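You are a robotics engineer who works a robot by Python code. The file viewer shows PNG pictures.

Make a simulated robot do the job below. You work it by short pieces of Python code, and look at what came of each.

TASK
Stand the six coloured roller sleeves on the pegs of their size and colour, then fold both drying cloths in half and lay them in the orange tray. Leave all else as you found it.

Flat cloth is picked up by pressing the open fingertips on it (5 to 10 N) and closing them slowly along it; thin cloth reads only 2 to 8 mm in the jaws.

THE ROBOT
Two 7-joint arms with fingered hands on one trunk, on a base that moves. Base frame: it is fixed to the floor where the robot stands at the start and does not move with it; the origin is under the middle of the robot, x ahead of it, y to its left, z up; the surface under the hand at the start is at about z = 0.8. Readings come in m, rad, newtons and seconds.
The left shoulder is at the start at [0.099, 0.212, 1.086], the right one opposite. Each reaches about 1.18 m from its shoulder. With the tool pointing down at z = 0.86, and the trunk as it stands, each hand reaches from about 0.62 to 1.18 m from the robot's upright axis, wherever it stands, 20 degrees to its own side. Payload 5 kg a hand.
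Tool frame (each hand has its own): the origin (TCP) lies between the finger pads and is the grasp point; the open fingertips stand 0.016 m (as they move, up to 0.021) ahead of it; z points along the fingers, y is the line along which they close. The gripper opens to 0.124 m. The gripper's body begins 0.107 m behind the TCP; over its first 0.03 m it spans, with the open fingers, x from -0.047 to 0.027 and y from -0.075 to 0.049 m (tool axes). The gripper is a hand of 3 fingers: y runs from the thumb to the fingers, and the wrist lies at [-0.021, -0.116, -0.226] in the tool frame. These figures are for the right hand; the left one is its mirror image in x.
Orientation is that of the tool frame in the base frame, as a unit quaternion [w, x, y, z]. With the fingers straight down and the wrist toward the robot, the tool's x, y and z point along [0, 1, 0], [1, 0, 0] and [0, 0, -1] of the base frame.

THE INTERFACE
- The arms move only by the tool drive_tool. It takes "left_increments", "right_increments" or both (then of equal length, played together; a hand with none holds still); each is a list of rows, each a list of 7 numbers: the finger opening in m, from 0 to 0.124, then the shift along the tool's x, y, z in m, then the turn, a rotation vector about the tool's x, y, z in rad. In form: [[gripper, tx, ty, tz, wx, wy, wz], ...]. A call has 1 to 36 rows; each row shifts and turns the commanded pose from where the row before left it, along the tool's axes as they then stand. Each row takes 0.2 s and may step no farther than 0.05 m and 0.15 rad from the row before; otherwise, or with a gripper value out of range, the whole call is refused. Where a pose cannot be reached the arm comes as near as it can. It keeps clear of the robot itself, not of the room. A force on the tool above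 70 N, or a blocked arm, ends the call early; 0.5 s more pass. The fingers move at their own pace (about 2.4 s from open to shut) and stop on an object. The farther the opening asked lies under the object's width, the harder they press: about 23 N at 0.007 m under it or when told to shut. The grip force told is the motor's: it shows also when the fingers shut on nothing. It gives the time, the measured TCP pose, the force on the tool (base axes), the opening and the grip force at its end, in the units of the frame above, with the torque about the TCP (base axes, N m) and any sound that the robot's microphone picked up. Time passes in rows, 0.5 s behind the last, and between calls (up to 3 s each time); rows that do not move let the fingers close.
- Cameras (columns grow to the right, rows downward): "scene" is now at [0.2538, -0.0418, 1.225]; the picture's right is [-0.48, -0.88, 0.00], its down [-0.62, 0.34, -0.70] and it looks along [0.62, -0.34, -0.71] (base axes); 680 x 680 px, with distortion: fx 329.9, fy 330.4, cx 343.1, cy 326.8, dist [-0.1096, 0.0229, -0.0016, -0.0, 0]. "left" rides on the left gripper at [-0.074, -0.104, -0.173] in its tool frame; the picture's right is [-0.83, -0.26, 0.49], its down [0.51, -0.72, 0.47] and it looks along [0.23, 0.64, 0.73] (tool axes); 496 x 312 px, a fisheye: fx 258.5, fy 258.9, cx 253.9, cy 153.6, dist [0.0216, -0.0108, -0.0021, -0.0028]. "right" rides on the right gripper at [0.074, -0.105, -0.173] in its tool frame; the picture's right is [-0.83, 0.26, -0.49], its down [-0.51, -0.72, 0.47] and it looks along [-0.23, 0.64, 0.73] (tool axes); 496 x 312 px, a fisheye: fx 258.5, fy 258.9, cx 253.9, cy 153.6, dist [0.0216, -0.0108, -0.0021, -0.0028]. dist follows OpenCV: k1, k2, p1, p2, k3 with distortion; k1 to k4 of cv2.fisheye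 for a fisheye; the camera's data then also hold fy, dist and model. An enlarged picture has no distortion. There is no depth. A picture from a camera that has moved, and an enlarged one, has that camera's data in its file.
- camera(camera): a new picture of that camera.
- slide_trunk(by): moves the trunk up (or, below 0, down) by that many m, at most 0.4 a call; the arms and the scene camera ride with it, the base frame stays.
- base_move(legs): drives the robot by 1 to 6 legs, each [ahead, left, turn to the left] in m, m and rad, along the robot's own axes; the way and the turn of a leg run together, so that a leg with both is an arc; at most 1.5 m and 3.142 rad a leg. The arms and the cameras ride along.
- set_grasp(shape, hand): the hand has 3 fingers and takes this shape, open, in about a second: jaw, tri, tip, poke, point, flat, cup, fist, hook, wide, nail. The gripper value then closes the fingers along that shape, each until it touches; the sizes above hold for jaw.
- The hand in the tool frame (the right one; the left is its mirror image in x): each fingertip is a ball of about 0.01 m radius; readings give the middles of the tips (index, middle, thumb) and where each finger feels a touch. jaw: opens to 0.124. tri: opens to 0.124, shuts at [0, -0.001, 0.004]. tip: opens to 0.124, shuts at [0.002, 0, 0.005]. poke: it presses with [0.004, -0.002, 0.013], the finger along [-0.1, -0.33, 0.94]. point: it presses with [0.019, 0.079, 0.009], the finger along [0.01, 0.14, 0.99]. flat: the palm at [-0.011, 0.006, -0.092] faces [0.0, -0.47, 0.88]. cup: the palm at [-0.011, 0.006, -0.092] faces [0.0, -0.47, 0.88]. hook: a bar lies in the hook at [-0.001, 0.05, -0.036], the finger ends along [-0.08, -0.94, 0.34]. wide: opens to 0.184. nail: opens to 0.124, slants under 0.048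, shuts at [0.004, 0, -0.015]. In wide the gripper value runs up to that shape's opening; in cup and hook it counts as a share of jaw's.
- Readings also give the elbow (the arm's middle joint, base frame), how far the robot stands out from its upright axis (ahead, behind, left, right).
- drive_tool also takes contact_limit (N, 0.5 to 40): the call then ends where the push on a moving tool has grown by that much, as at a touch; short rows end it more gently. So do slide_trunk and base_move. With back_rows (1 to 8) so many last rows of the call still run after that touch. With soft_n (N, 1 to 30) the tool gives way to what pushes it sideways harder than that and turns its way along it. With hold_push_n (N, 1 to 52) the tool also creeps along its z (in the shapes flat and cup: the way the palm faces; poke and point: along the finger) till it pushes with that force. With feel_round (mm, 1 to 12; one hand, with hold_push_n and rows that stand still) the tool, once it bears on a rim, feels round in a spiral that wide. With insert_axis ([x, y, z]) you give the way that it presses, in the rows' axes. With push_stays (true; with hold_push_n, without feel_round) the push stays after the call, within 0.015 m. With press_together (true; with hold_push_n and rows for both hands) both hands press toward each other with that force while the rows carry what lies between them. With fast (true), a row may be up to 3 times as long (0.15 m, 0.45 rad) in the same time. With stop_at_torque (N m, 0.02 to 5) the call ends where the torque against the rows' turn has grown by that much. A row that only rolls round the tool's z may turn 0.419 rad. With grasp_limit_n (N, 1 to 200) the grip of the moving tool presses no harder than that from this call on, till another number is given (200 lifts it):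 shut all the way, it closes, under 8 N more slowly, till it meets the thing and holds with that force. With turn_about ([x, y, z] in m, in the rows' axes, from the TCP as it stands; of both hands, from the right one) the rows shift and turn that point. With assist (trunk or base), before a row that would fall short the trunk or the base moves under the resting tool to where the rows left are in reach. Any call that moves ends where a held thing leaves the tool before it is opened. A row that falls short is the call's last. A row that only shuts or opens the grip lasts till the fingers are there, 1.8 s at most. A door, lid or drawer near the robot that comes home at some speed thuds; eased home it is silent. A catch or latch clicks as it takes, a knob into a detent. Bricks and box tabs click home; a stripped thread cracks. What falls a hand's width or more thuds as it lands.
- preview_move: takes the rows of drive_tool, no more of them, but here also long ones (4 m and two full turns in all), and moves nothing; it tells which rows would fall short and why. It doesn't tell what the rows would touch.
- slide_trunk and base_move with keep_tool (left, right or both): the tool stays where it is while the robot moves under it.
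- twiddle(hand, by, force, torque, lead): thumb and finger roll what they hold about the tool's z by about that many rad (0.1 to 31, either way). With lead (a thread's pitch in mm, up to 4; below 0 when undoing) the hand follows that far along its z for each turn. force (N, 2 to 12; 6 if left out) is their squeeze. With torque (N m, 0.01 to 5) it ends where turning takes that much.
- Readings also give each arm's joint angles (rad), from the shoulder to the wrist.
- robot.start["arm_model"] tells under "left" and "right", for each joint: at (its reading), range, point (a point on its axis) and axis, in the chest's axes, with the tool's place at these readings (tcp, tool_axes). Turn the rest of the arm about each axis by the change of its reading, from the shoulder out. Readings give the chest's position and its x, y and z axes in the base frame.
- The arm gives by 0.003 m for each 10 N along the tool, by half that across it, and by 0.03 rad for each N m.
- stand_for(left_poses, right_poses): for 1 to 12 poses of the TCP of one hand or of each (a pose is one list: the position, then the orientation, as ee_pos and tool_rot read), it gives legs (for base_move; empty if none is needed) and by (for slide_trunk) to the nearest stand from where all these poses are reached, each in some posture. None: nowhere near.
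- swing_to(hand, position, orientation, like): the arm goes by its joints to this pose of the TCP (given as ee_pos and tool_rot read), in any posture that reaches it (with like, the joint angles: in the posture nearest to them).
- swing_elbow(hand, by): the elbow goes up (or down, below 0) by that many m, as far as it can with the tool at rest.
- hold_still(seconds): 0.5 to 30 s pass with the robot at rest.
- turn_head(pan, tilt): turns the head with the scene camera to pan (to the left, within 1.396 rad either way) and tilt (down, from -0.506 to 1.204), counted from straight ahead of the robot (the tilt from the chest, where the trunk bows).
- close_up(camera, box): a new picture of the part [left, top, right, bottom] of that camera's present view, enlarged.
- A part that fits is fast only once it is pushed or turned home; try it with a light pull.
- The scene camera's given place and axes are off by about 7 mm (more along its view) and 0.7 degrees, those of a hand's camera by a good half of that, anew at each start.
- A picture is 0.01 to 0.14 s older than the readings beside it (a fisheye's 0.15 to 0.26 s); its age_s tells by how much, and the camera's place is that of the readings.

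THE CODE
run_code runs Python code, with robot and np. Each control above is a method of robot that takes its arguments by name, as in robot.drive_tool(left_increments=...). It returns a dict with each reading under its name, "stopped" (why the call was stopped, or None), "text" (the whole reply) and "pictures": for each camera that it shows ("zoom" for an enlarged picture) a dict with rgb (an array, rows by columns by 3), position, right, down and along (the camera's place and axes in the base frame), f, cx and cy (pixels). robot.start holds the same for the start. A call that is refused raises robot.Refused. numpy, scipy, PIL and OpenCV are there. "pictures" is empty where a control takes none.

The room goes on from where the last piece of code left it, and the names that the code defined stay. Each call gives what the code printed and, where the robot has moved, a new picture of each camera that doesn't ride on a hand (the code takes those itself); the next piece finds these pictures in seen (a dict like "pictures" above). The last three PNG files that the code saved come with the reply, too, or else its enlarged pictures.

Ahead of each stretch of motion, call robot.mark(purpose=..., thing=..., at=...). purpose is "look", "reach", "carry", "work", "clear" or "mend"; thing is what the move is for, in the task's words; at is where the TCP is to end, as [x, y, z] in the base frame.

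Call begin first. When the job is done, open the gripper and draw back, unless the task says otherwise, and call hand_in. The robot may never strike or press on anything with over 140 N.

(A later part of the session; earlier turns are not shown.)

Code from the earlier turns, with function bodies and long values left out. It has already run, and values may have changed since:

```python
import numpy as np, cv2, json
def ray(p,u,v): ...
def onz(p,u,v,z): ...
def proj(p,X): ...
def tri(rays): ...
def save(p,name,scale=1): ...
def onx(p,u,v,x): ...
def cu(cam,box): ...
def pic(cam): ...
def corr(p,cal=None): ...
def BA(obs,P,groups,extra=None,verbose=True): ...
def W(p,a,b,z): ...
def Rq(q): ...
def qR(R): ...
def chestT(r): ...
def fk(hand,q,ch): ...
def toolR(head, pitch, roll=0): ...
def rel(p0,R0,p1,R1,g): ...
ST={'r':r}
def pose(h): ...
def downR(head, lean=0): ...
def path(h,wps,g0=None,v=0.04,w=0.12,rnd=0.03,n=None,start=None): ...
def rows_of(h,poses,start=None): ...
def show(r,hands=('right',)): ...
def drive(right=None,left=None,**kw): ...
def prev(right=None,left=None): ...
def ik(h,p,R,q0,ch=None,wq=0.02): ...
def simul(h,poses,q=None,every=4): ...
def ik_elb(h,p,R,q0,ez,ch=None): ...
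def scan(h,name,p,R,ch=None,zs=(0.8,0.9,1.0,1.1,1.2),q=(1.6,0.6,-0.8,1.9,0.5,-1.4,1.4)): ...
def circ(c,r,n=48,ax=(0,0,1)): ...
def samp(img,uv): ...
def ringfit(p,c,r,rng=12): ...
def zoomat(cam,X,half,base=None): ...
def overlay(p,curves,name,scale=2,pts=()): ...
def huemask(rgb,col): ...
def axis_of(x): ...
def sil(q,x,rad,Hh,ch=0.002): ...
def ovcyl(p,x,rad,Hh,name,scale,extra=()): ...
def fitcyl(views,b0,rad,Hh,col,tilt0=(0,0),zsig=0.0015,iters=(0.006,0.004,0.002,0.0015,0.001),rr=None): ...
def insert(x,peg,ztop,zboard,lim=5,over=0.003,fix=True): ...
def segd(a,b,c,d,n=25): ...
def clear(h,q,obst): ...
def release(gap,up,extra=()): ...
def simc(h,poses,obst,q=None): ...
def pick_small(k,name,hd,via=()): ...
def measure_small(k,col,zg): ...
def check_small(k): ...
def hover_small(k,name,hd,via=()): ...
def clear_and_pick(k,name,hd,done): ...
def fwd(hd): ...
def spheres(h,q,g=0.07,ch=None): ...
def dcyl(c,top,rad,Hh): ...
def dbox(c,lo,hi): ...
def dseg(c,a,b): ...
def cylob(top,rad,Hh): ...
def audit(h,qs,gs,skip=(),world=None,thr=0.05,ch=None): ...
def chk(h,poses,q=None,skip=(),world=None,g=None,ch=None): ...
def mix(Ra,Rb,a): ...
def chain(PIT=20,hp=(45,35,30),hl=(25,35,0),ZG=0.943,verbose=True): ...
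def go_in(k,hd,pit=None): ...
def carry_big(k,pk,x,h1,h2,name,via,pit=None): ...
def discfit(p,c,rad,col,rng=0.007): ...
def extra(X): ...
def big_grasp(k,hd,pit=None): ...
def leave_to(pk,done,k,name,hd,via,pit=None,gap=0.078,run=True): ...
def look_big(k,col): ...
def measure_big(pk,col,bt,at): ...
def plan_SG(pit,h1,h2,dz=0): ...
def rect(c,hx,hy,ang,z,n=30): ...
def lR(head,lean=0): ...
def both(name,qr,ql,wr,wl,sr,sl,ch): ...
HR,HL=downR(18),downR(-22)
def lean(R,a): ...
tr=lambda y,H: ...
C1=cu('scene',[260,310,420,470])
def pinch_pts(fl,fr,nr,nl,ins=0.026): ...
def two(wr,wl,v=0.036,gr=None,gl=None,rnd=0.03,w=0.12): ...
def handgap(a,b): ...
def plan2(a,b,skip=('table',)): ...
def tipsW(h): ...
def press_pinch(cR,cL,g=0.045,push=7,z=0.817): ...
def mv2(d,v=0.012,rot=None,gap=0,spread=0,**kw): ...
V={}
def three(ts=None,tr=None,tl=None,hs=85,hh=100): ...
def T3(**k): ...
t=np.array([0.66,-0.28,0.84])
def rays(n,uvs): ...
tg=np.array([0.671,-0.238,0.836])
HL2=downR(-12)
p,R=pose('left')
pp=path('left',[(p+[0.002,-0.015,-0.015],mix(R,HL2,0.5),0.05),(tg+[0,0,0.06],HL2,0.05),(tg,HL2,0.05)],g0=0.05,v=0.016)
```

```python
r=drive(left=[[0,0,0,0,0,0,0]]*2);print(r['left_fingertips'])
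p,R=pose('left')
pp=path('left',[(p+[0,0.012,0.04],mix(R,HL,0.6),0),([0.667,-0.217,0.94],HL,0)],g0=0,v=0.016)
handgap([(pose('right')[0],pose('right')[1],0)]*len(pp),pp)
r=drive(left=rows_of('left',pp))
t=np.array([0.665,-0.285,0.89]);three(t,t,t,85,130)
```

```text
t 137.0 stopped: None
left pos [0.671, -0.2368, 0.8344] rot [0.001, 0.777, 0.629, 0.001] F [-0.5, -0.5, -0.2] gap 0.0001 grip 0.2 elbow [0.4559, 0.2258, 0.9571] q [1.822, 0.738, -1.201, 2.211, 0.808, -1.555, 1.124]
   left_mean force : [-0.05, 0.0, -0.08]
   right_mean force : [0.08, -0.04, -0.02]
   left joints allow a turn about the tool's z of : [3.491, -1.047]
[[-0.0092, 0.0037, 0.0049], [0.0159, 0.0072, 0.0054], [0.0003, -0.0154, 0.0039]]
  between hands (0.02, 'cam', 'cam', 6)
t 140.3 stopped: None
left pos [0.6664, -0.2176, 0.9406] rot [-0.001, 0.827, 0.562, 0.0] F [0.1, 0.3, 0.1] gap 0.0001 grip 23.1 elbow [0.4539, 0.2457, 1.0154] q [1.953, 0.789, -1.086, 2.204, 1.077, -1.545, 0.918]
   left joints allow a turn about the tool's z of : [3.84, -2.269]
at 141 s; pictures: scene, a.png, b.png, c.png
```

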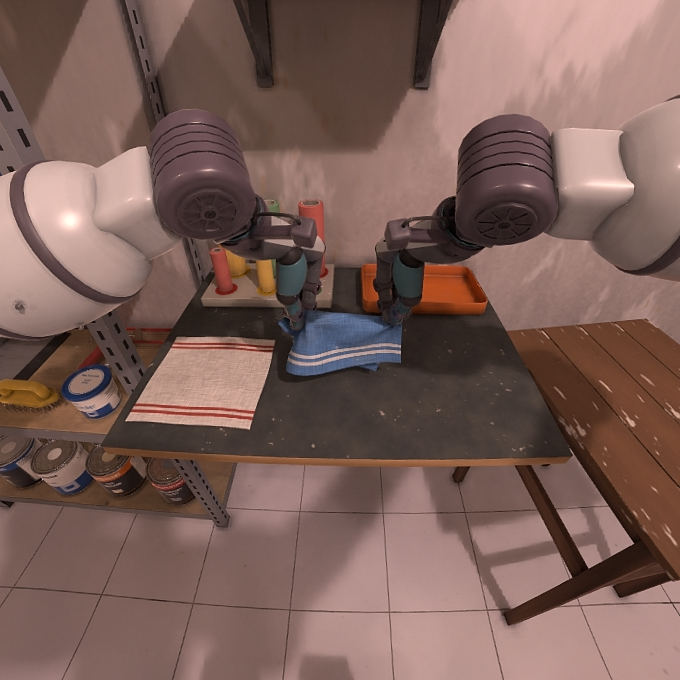

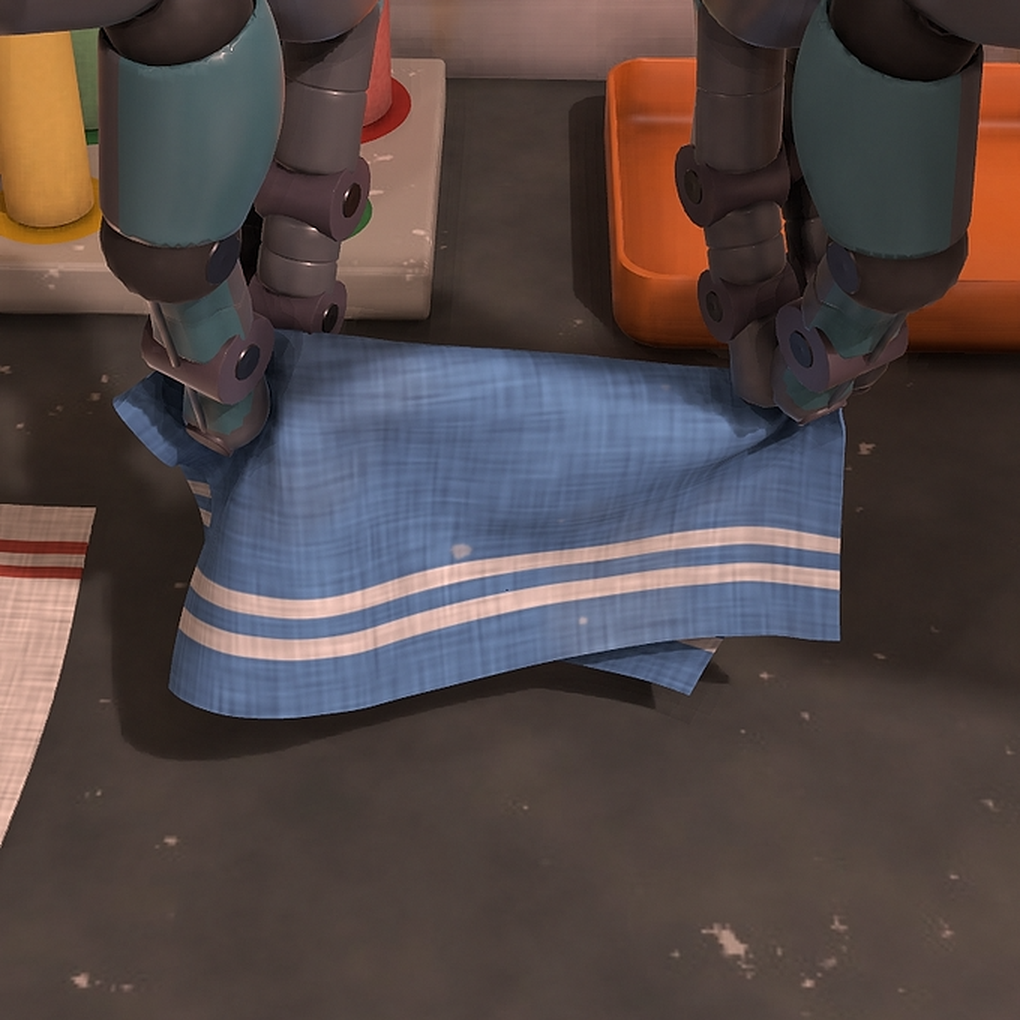

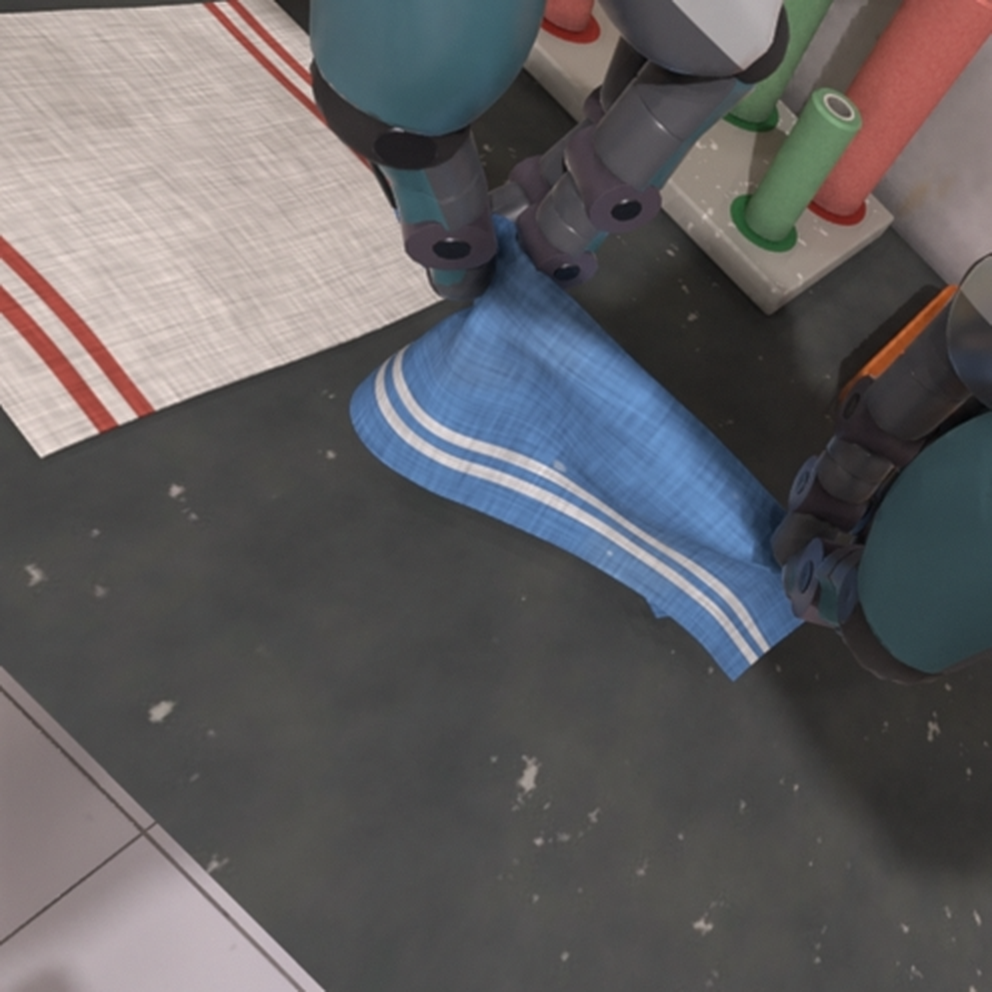

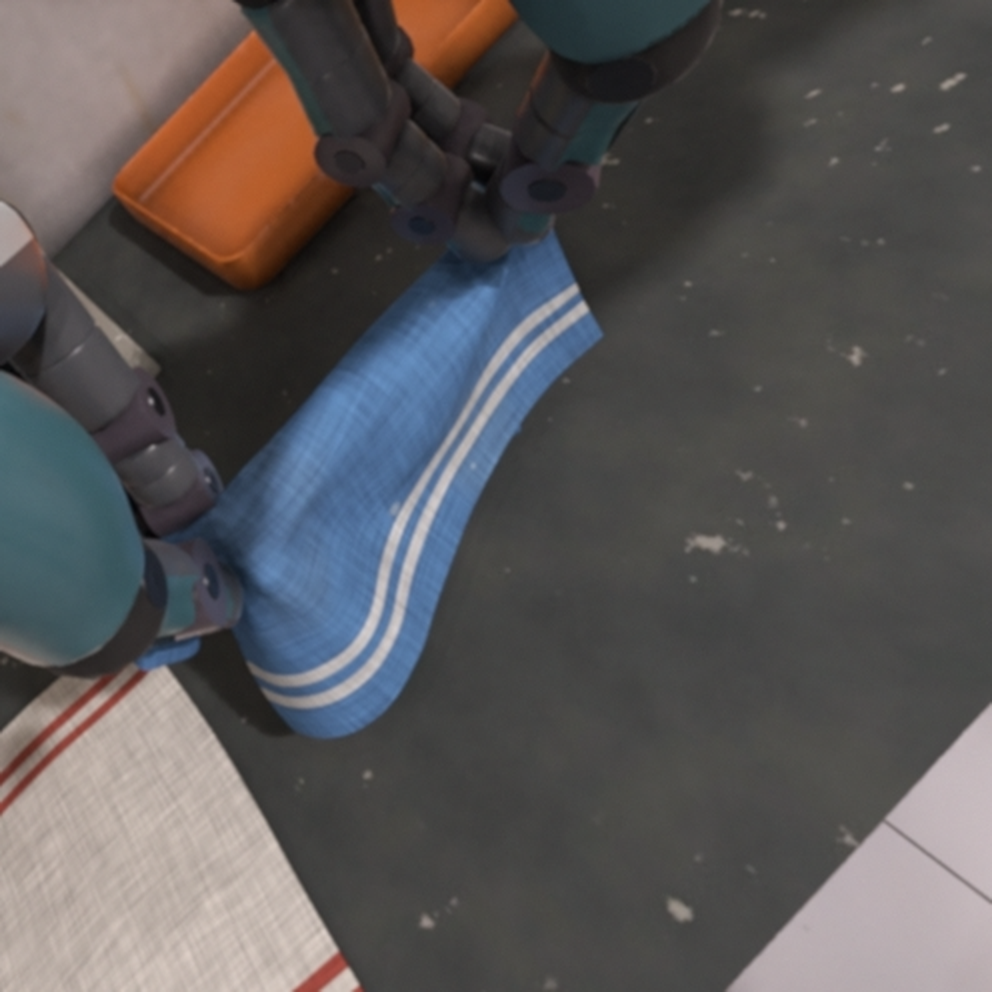

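```python
print('near-right',T3(s=(839,640),r=(734,680),l=(603,336)))
print('far-right',T3(s=(691,694),r=(657,618),l=(520,428)))
print('speck',T3(s=(461,551),r=(559,466),l=(396,508)))
print('speck2',T3(s=(583,621),r=(609,553),l=(473,466)))
print('left stripe in',T3(s=(196,575),r=(403,352),l=(248,668)))
print('left end',T3(s=(114,403),l=(138,665)))
print(ST['r']['left_fingertips'],ST['r']['right_fingertips'])
```

```text
near-right (array([ 0.6556, -0.3771,  0.8504]), array([0.3, 0.5, 0.5]))
far-right (array([ 0.6686, -0.3392,  0.8152]), array([0.6, 1.2, 1.7]))
speck (array([ 0.6529, -0.2715,  0.8861]), array([0.3, 0.3, 0.6]))
speck2 (array([ 0.6551, -0.3051,  0.8579]), array([0.2, 0.4, 0.5]))
left stripe in (array([ 0.6529, -0.1987,  0.8766]), array([1. , 5.8, 5.9]))
left end (array([ 0.6584, -0.1832,  0.9315]), array([0., 0.]))
[[-0.0081, 0.0044, 0.0052], [0.0158, 0.0006, 0.0055], [-0.0008, -0.0125, 0.0045]] [[0.0088, 0.0071, 0.0033], [-0.0153, 0.0062, 0.0029], [0.002, -0.0012, 0.0005]]
at 141 s; pictures: none, as the robot has not moved
```

```python
for o,d in rays('s',[(200,488),(207,519),(172,690),(240,718),(565,662),(718,645)]):
    print([np.round(o+d*(xx-o[0])/d[0],3) for xx in(0.62,0.64,0.66,0.68,0.70,0.72)])
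for o,d in rays('r',[(351,410),(400,470),(460,505),(560,548)]):
    print('R',[np.round(o+d*(xx-o[0])/d[0],3) for xx in(0.62,0.63,0.64,0.65,0.66)])
print('stripes on flat cloth',[np.round(onz(corr(C1),u/1.4,v/1.4,0.799),4) for u,v in[(84,694),(98,637),(102,618),(106,601),(110,583),(476,580),(476,701)]])
save(zoomat('scene',[0.665,-0.195,0.89],40),'a.png',1.4);save(zoomat('left',[0.665,-0.19,0.87],50),'b.png',1.6)
```

```text
[array([ 0.62 , -0.21 ,  0.936]), array([ 0.64 , -0.206,  0.919]), array([ 0.66 , -0.202,  0.902]), array([ 0.68 , -0.198,  0.885]), array([ 0.7  , -0.195,  0.867]), array([ 0.72 , -0.191,  0.85 ])]
[array([ 0.62 , -0.211,  0.926]), array([ 0.64 , -0.207,  0.909]), array([ 0.66 , -0.203,  0.891]), array([ 0.68 , -0.199,  0.873]), array([ 0.7  , -0.196,  0.855]), array([ 0.72 , -0.192,  0.838])]
[array([ 0.62 , -0.196,  0.867]), array([ 0.64 , -0.192,  0.846]), array([ 0.66 , -0.187,  0.825]), array([ 0.68 , -0.183,  0.804]), array([ 0.7  , -0.178,  0.782]), array([ 0.72 , -0.173,  0.761])]
[array([ 0.62 , -0.213,  0.856]), array([ 0.64 , -0.21 ,  0.835]), array([ 0.66 , -0.206,  0.813]), array([ 0.68 , -0.202,  0.791]), array([ 0.7  , -0.199,  0.769]), array([ 0.72 , -0.195,  0.748])]
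[array([ 0.62 , -0.298,  0.878]), array([ 0.64 , -0.299,  0.857]), array([ 0.66 , -0.301,  0.837]), array([ 0.68 , -0.302,  0.816]), array([ 0.7  , -0.303,  0.796]), array([ 0.72 , -0.304,  0.775])]
[array([ 0.62 , -0.337,  0.884]), array([ 0.64 , -0.34 ,  0.864]), array([ 0.66 , -0.344,  0.844]), array([ 0.68 , -0.347,  0.823]), array([ 0.7  , -0.351,  0.803]), array([ 0.72 , -0.354,  0.783])]
R [array([ 0.62 , -0.211,  0.875]), array([ 0.63 , -0.197,  0.845]), array([ 0.64 , -0.184,  0.815]), array([ 0.65 , -0.17 ,  0.785]), array([ 0.66 , -0.156,  0.755])]
R [array([ 0.62 , -0.234,  0.866]), array([ 0.63 , -0.224,  0.835]), array([ 0.64 , -0.213,  0.804]), array([ 0.65 , -0.202,  0.773]), array([ 0.66 , -0.191,  0.742])]
R [array([ 0.62 , -0.261,  0.882]), array([ 0.63 , -0.254,  0.853]), array([ 0.64 , -0.246,  0.824]), array([ 0.65 , -0.239,  0.795]), array([ 0.66 , -0.231,  0.766])]
R [array([ 0.62 , -0.298,  0.915]), array([ 0.63 , -0.295,  0.89 ]), array([ 0.64 , -0.292,  0.864]), array([ 0.65 , -0.289,  0.839]), array([ 0.66 , -0.286,  0.814])]
stripes on flat cloth [array([ 0.5623, -0.1735,  0.799 ]), array([ 0.58  , -0.1744,  0.799 ]), array([ 0.5861, -0.1745,  0.799 ]), array([ 0.5917, -0.1747,  0.799 ]), array([ 0.5977, -0.1749,  0.799 ]), array([ 0.5989, -0.2766,  0.799 ]), array([ 0.5603, -0.2767,  0.799 ])]
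at 145 s; pictures: a.png, b.png
```

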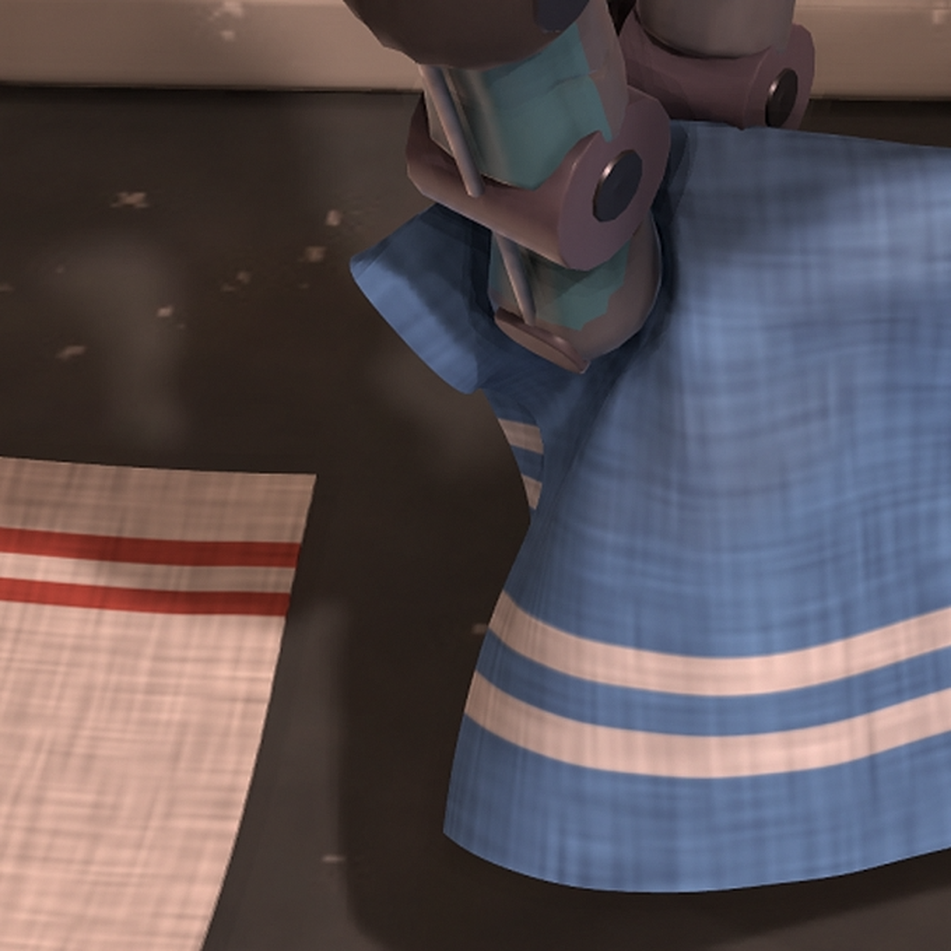

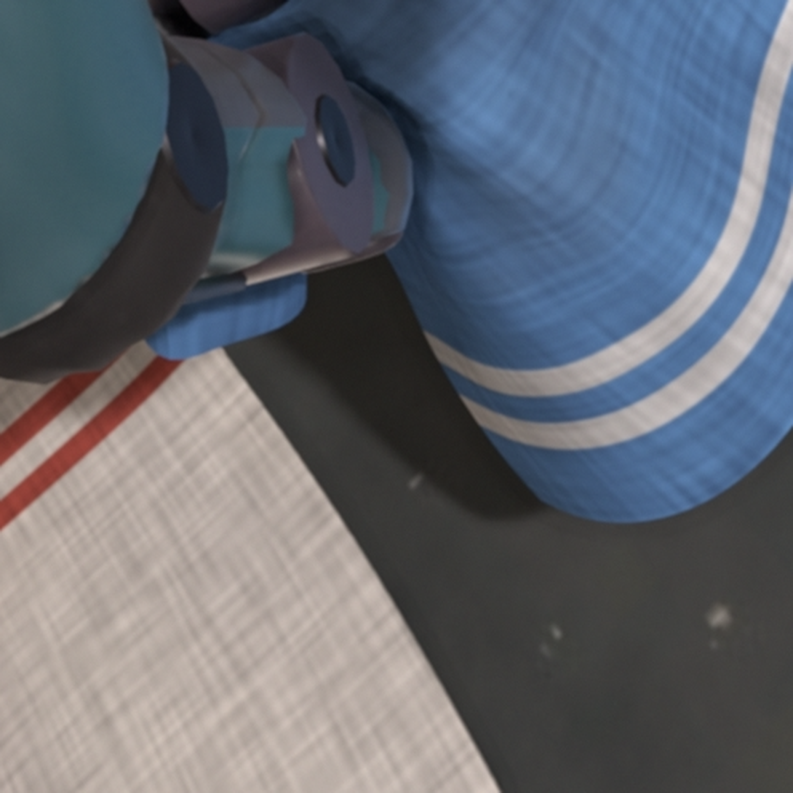

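```python
robot.mark(purpose='mend',thing='blue drying cloth: move the right grip onto the middle line',at=[0.64,-0.362,0.87])
(pr,Rr_),(pl_,Rl_)=pose('right'),pose('left')
a,b=two([(pr+[-0.004,0,-0.014],None,0),(pr+[-0.04,0,-0.048],None,0)],[(pl_+[-0.004,0,-0.014],None,0),(pl_+[-0.032,0,-0.052],None,0)],v=0.012,gr=0,gl=0,rnd=0.008)
plan2(a,b)
r=drive(right=rows_of('right',a),left=rows_of('left',b))
t=np.array([0.65,-0.285,0.85]);three(t,t,t,85,130)
```

```text
near: {} | joint margin 0.18 j4 | max step 0.02 | q [ 2.47  0.89 -1.79  2.33  1.07 -1.19  1.26] elb [ 0.41 -0.85  1.17]
  near: {} | joint margin 0.22 j4 | max step 0.02 | q [ 1.87  0.83 -1.13  2.29  0.99 -1.51  0.97] elb [0.44 0.26 0.99]
  between hands (0.02, 'cam', 'cam', 0)
every row is in reach
left fingertips at the last pose, as now bent (base frame): [[0.636, -0.227, 0.884], [0.641, -0.204, 0.884], [0.623, -0.213, 0.885]]
right fingertips at the last pose, as now bent (base frame): [[0.626, -0.351, 0.889], [0.634, -0.374, 0.889], [0.621, -0.36, 0.892]]
t 148.8 stopped: None
right pos [0.6228, -0.362, 0.8924] rot [0.002, 0.589, 0.808, 0.003] F [0.5, 0.4, 0.8] gap 0.0028 grip 23.3 elbow [0.4094, -0.8443, 1.1691] q [2.484, 0.89, -1.799, 2.335, 1.07, -1.187, 1.264]
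left pos [0.6333, -0.2171, 0.8898] rot [0.0, 0.83, 0.558, 0.0] F [0.0, 0.0, -0.4] gap 0.0001 grip 23.1 elbow [0.4351, 0.2574, 0.9863] q [1.874, 0.826, -1.124, 2.295, 0.991, -1.511, 0.969]
   left joints allow a turn about the tool's z of : [4.014, -1.92]
   right joints allow a turn about the tool's z of : [1.745, -4.014]
at 149 s; pictures: scene, a.png, b.png, c.png
```

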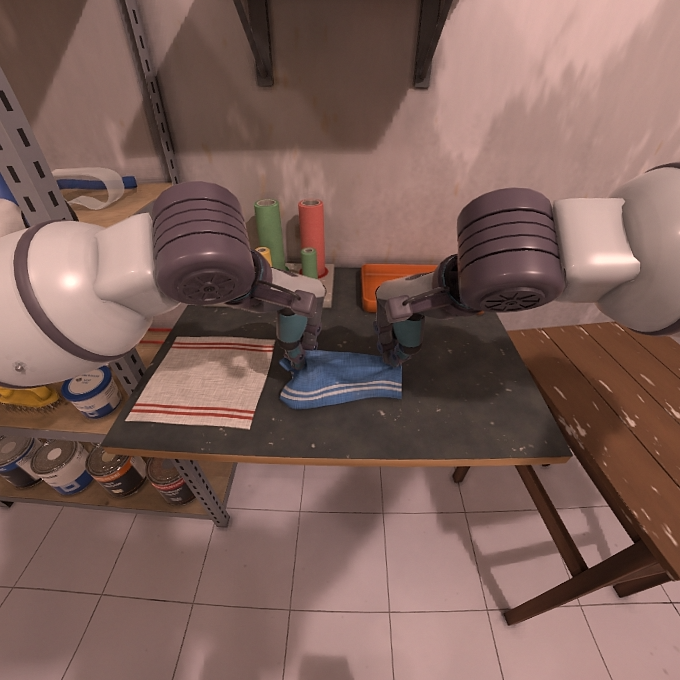

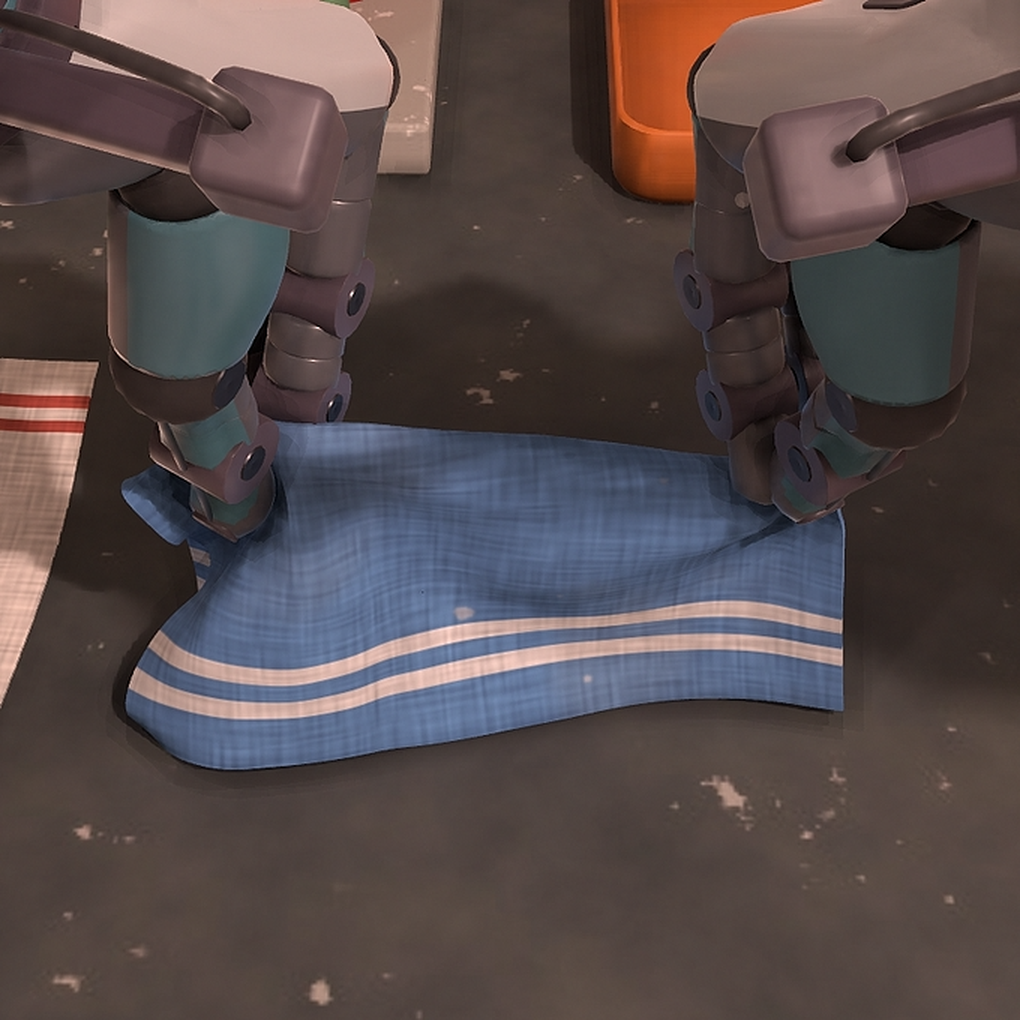

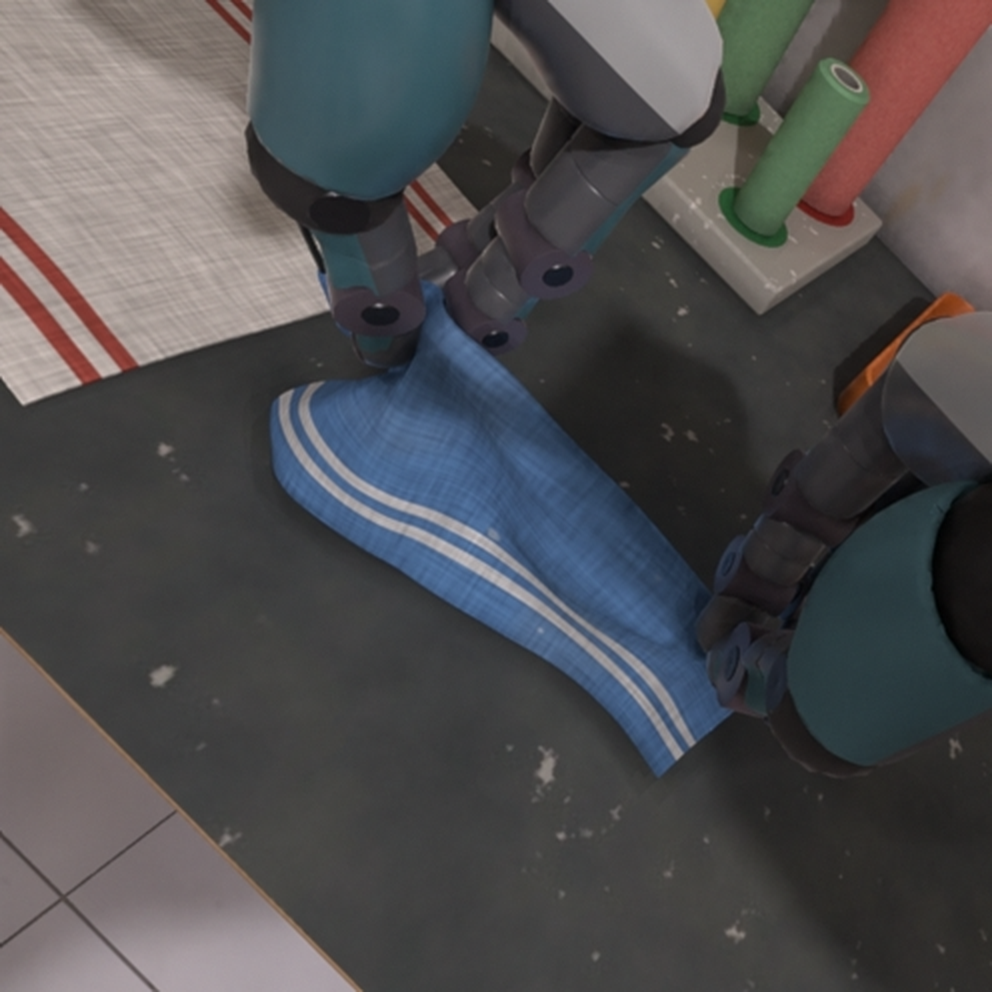

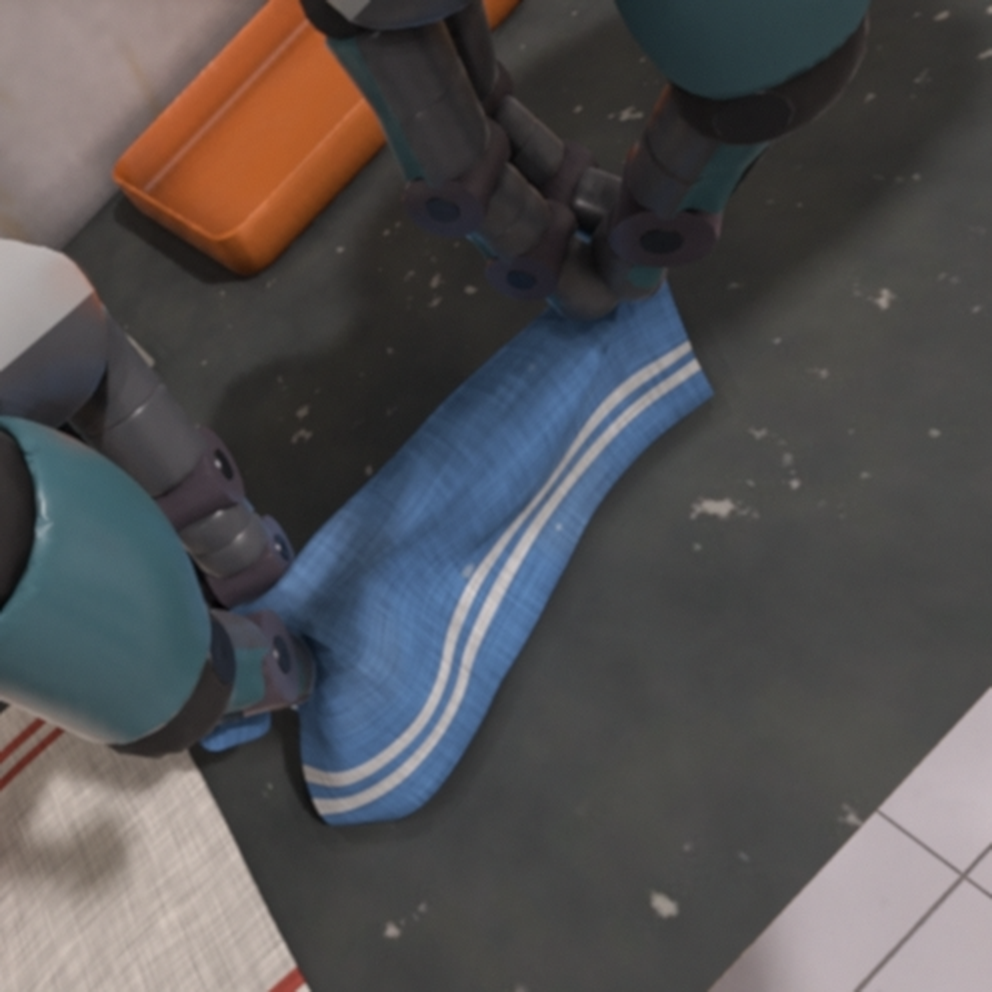

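```python
(pr,Rr_),(pl_,Rl_)=pose('right'),pose('left')
a,b=two([([0.66,-0.36,0.965],HR,0)],[([0.665,-0.232,1.03],HL,0)],v=0.02,gr=0,gl=0)
plan2(a,b)
r=drive(right=rows_of('right',a),left=rows_of('left',b))
t=np.array([0.66,-0.29,0.93]);three(t,t,t,95,140)
```

```text
near: {} | joint margin 0.18 j4 | max step 0.03 | q [ 2.57  0.86 -1.74  2.21  1.26 -1.2   1.13] elb [ 0.41 -0.84  1.2 ]
  near: {} | joint margin 0.22 j4 | max step 0.03 | q [ 2.09  0.72 -1.02  2.14  1.21 -1.65  0.91] elb [0.48 0.22 1.06]
  between hands (0.019, 'cam', 'cam', 3)
every row is in reach
left fingertips at the last pose, as now bent (base frame): [[0.668, -0.242, 1.025], [0.673, -0.219, 1.025], [0.655, -0.228, 1.026]]
right fingertips at the last pose, as now bent (base frame): [[0.664, -0.349, 0.961], [0.671, -0.371, 0.961], [0.658, -0.358, 0.964]]
t 151.4 stopped: None
right pos [0.6605, -0.3603, 0.9655] rot [-0.001, 0.588, 0.809, 0.0] F [0.3, 1.0, 0.9] gap 0.0022 grip 23.0 elbow [0.4139, -0.8365, 1.1988] q [2.564, 0.862, -1.726, 2.211, 1.258, -1.208, 1.127]
left pos [0.6667, -0.2314, 1.0293] rot [0.0, 0.827, 0.562, -0.001] F [0.6, -0.2, 0.0] gap 0.0001 grip 22.5 elbow [0.4807, 0.2185, 1.0555] q [2.082, 0.712, -1.014, 2.136, 1.201, -1.66, 0.915]
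   left joints allow a turn about the tool's z of : [3.665, -2.269]
   right joints allow a turn about the tool's z of : [0.873, -3.316]
at 152 s; pictures: scene, a.png, b.png, c.png
```

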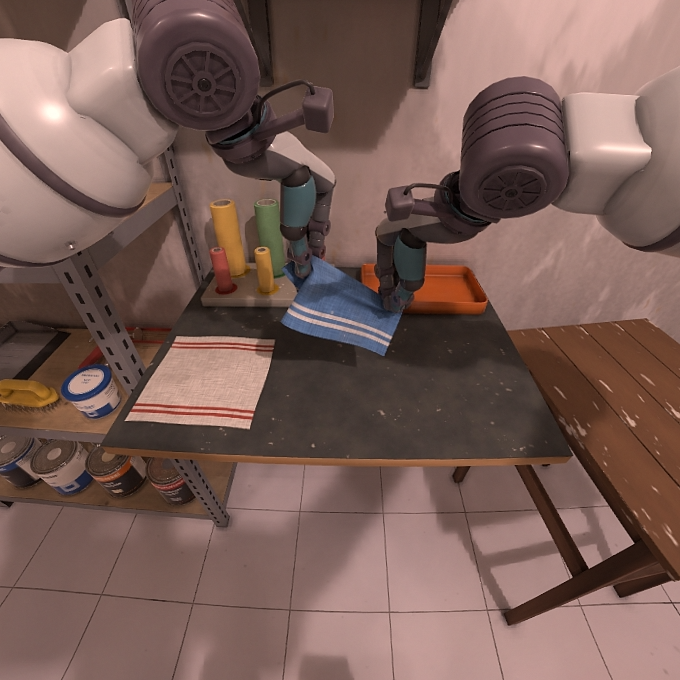

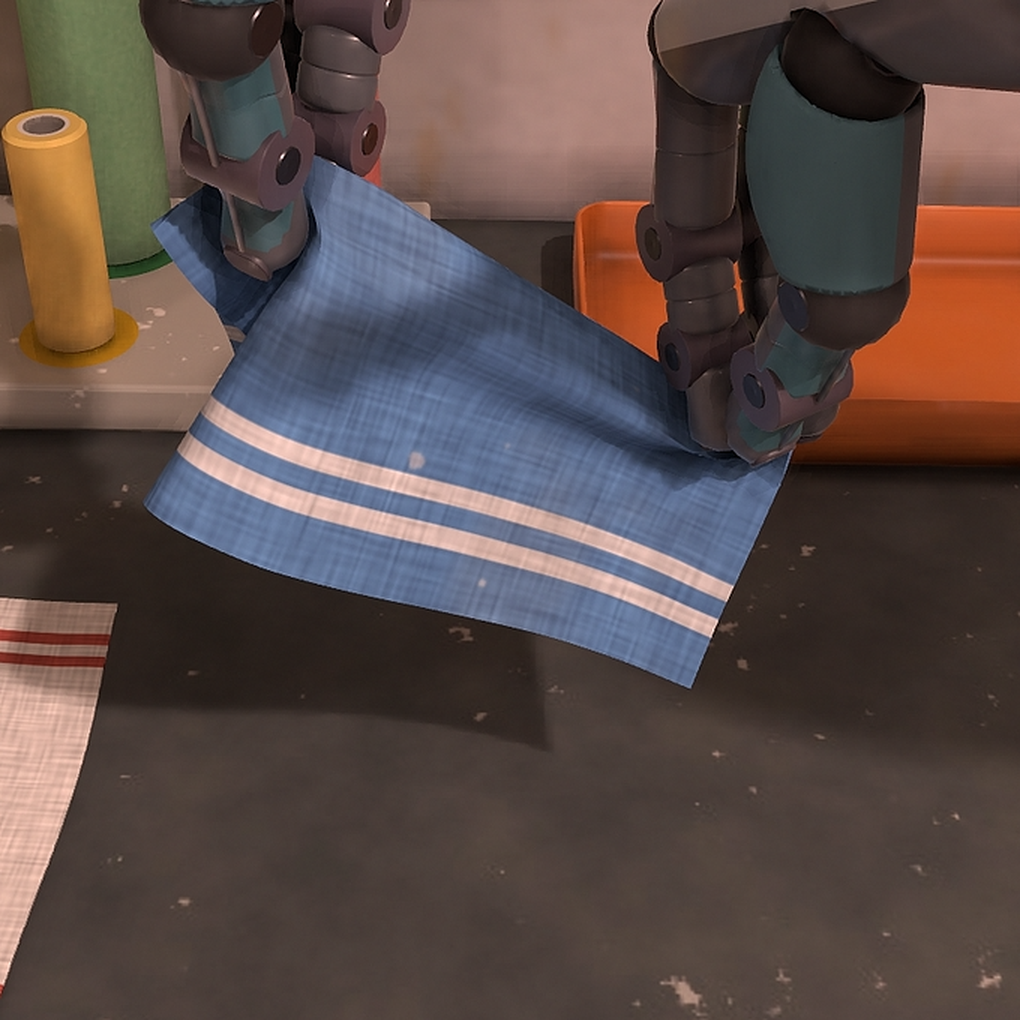

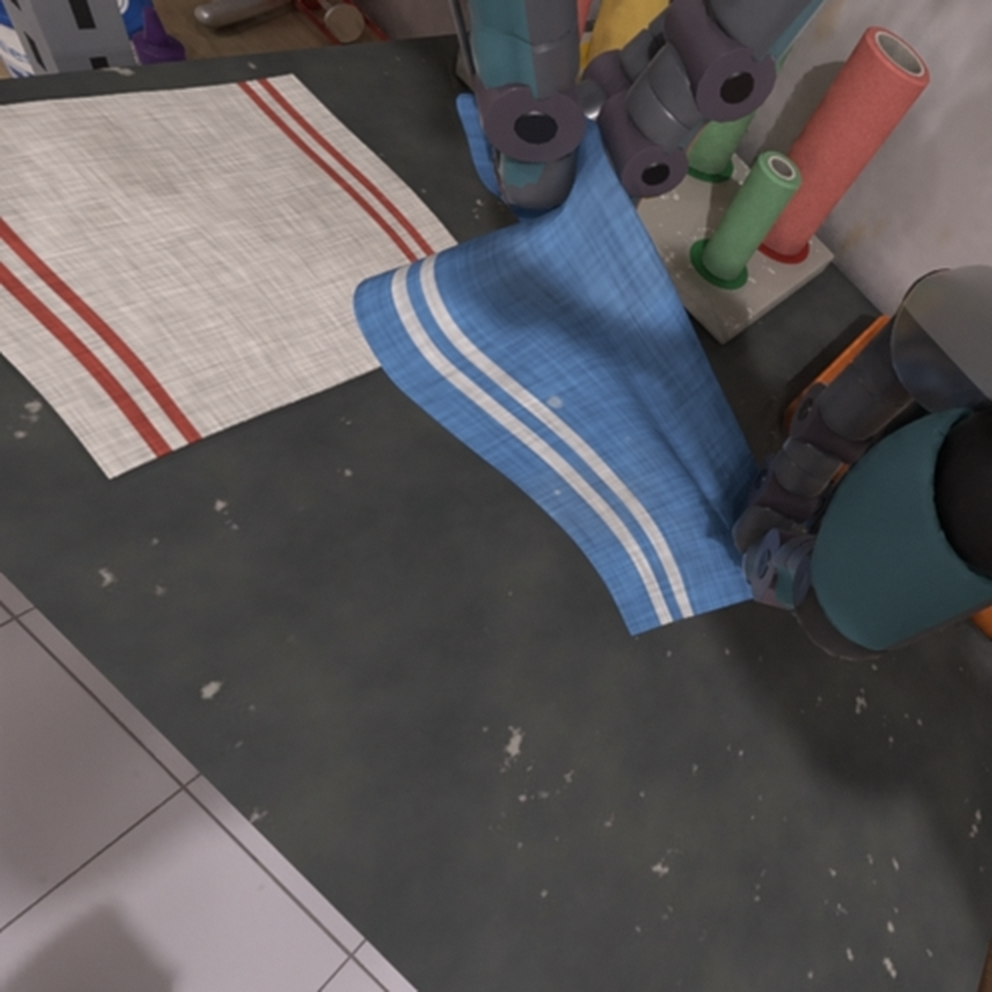

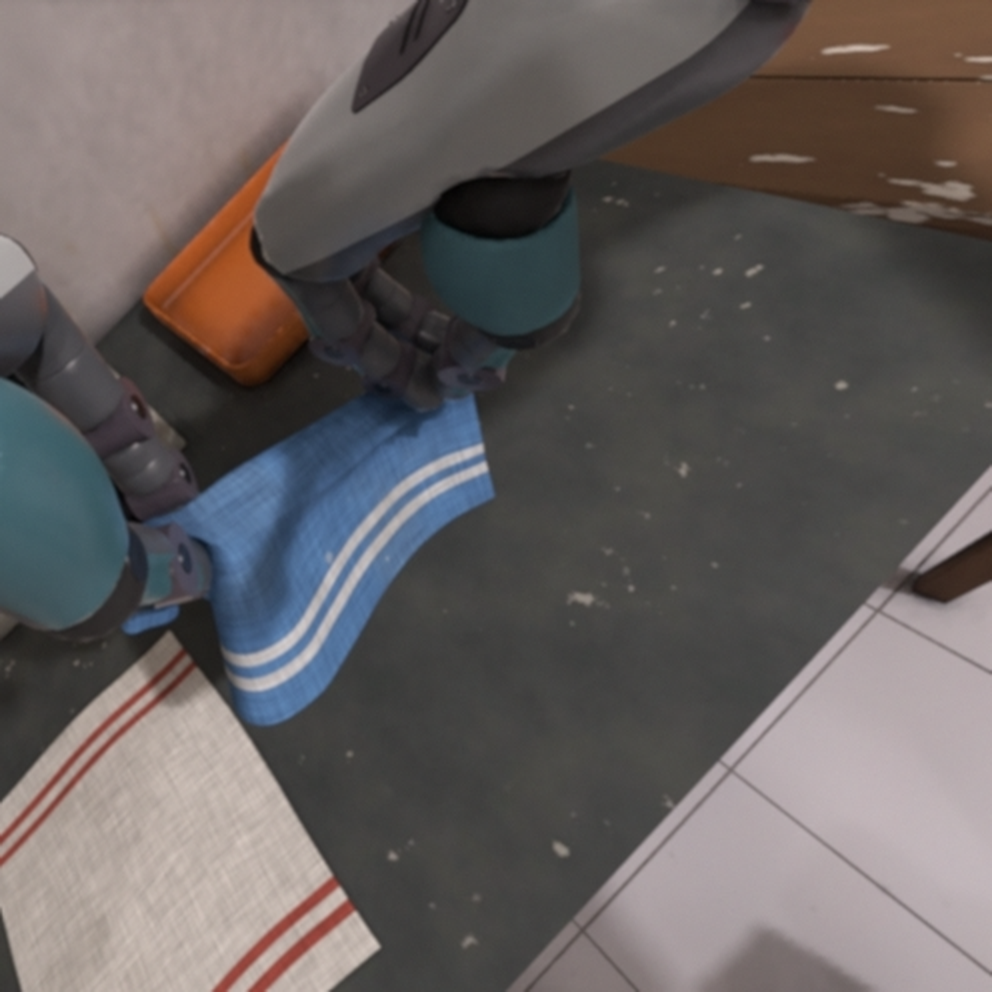

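```python
r=drive(right=[[0.05,0,0,0,0,0,0]]*3)
t=np.array([0.66,-0.28,0.91]);three(t,t,t,95,140)
```

```text
t 154.2 stopped: None
right pos [0.6605, -0.3605, 0.9654] rot [0.0, 0.588, 0.809, 0.0] F [-0.3, -0.1, 0.7] gap 0.0478 grip 0.1 elbow [0.4139, -0.8365, 1.1988] q [2.564, 0.862, -1.726, 2.211, 1.258, -1.21, 1.127]
   left_mean force : [-0.19, -0.24, -0.14]
   right_mean force : [-0.23, 0.26, 0.03]
   right joints allow a turn about the tool's z of : [0.873, -3.316]
at 154 s; pictures: scene, a.png, b.png, c.png
```

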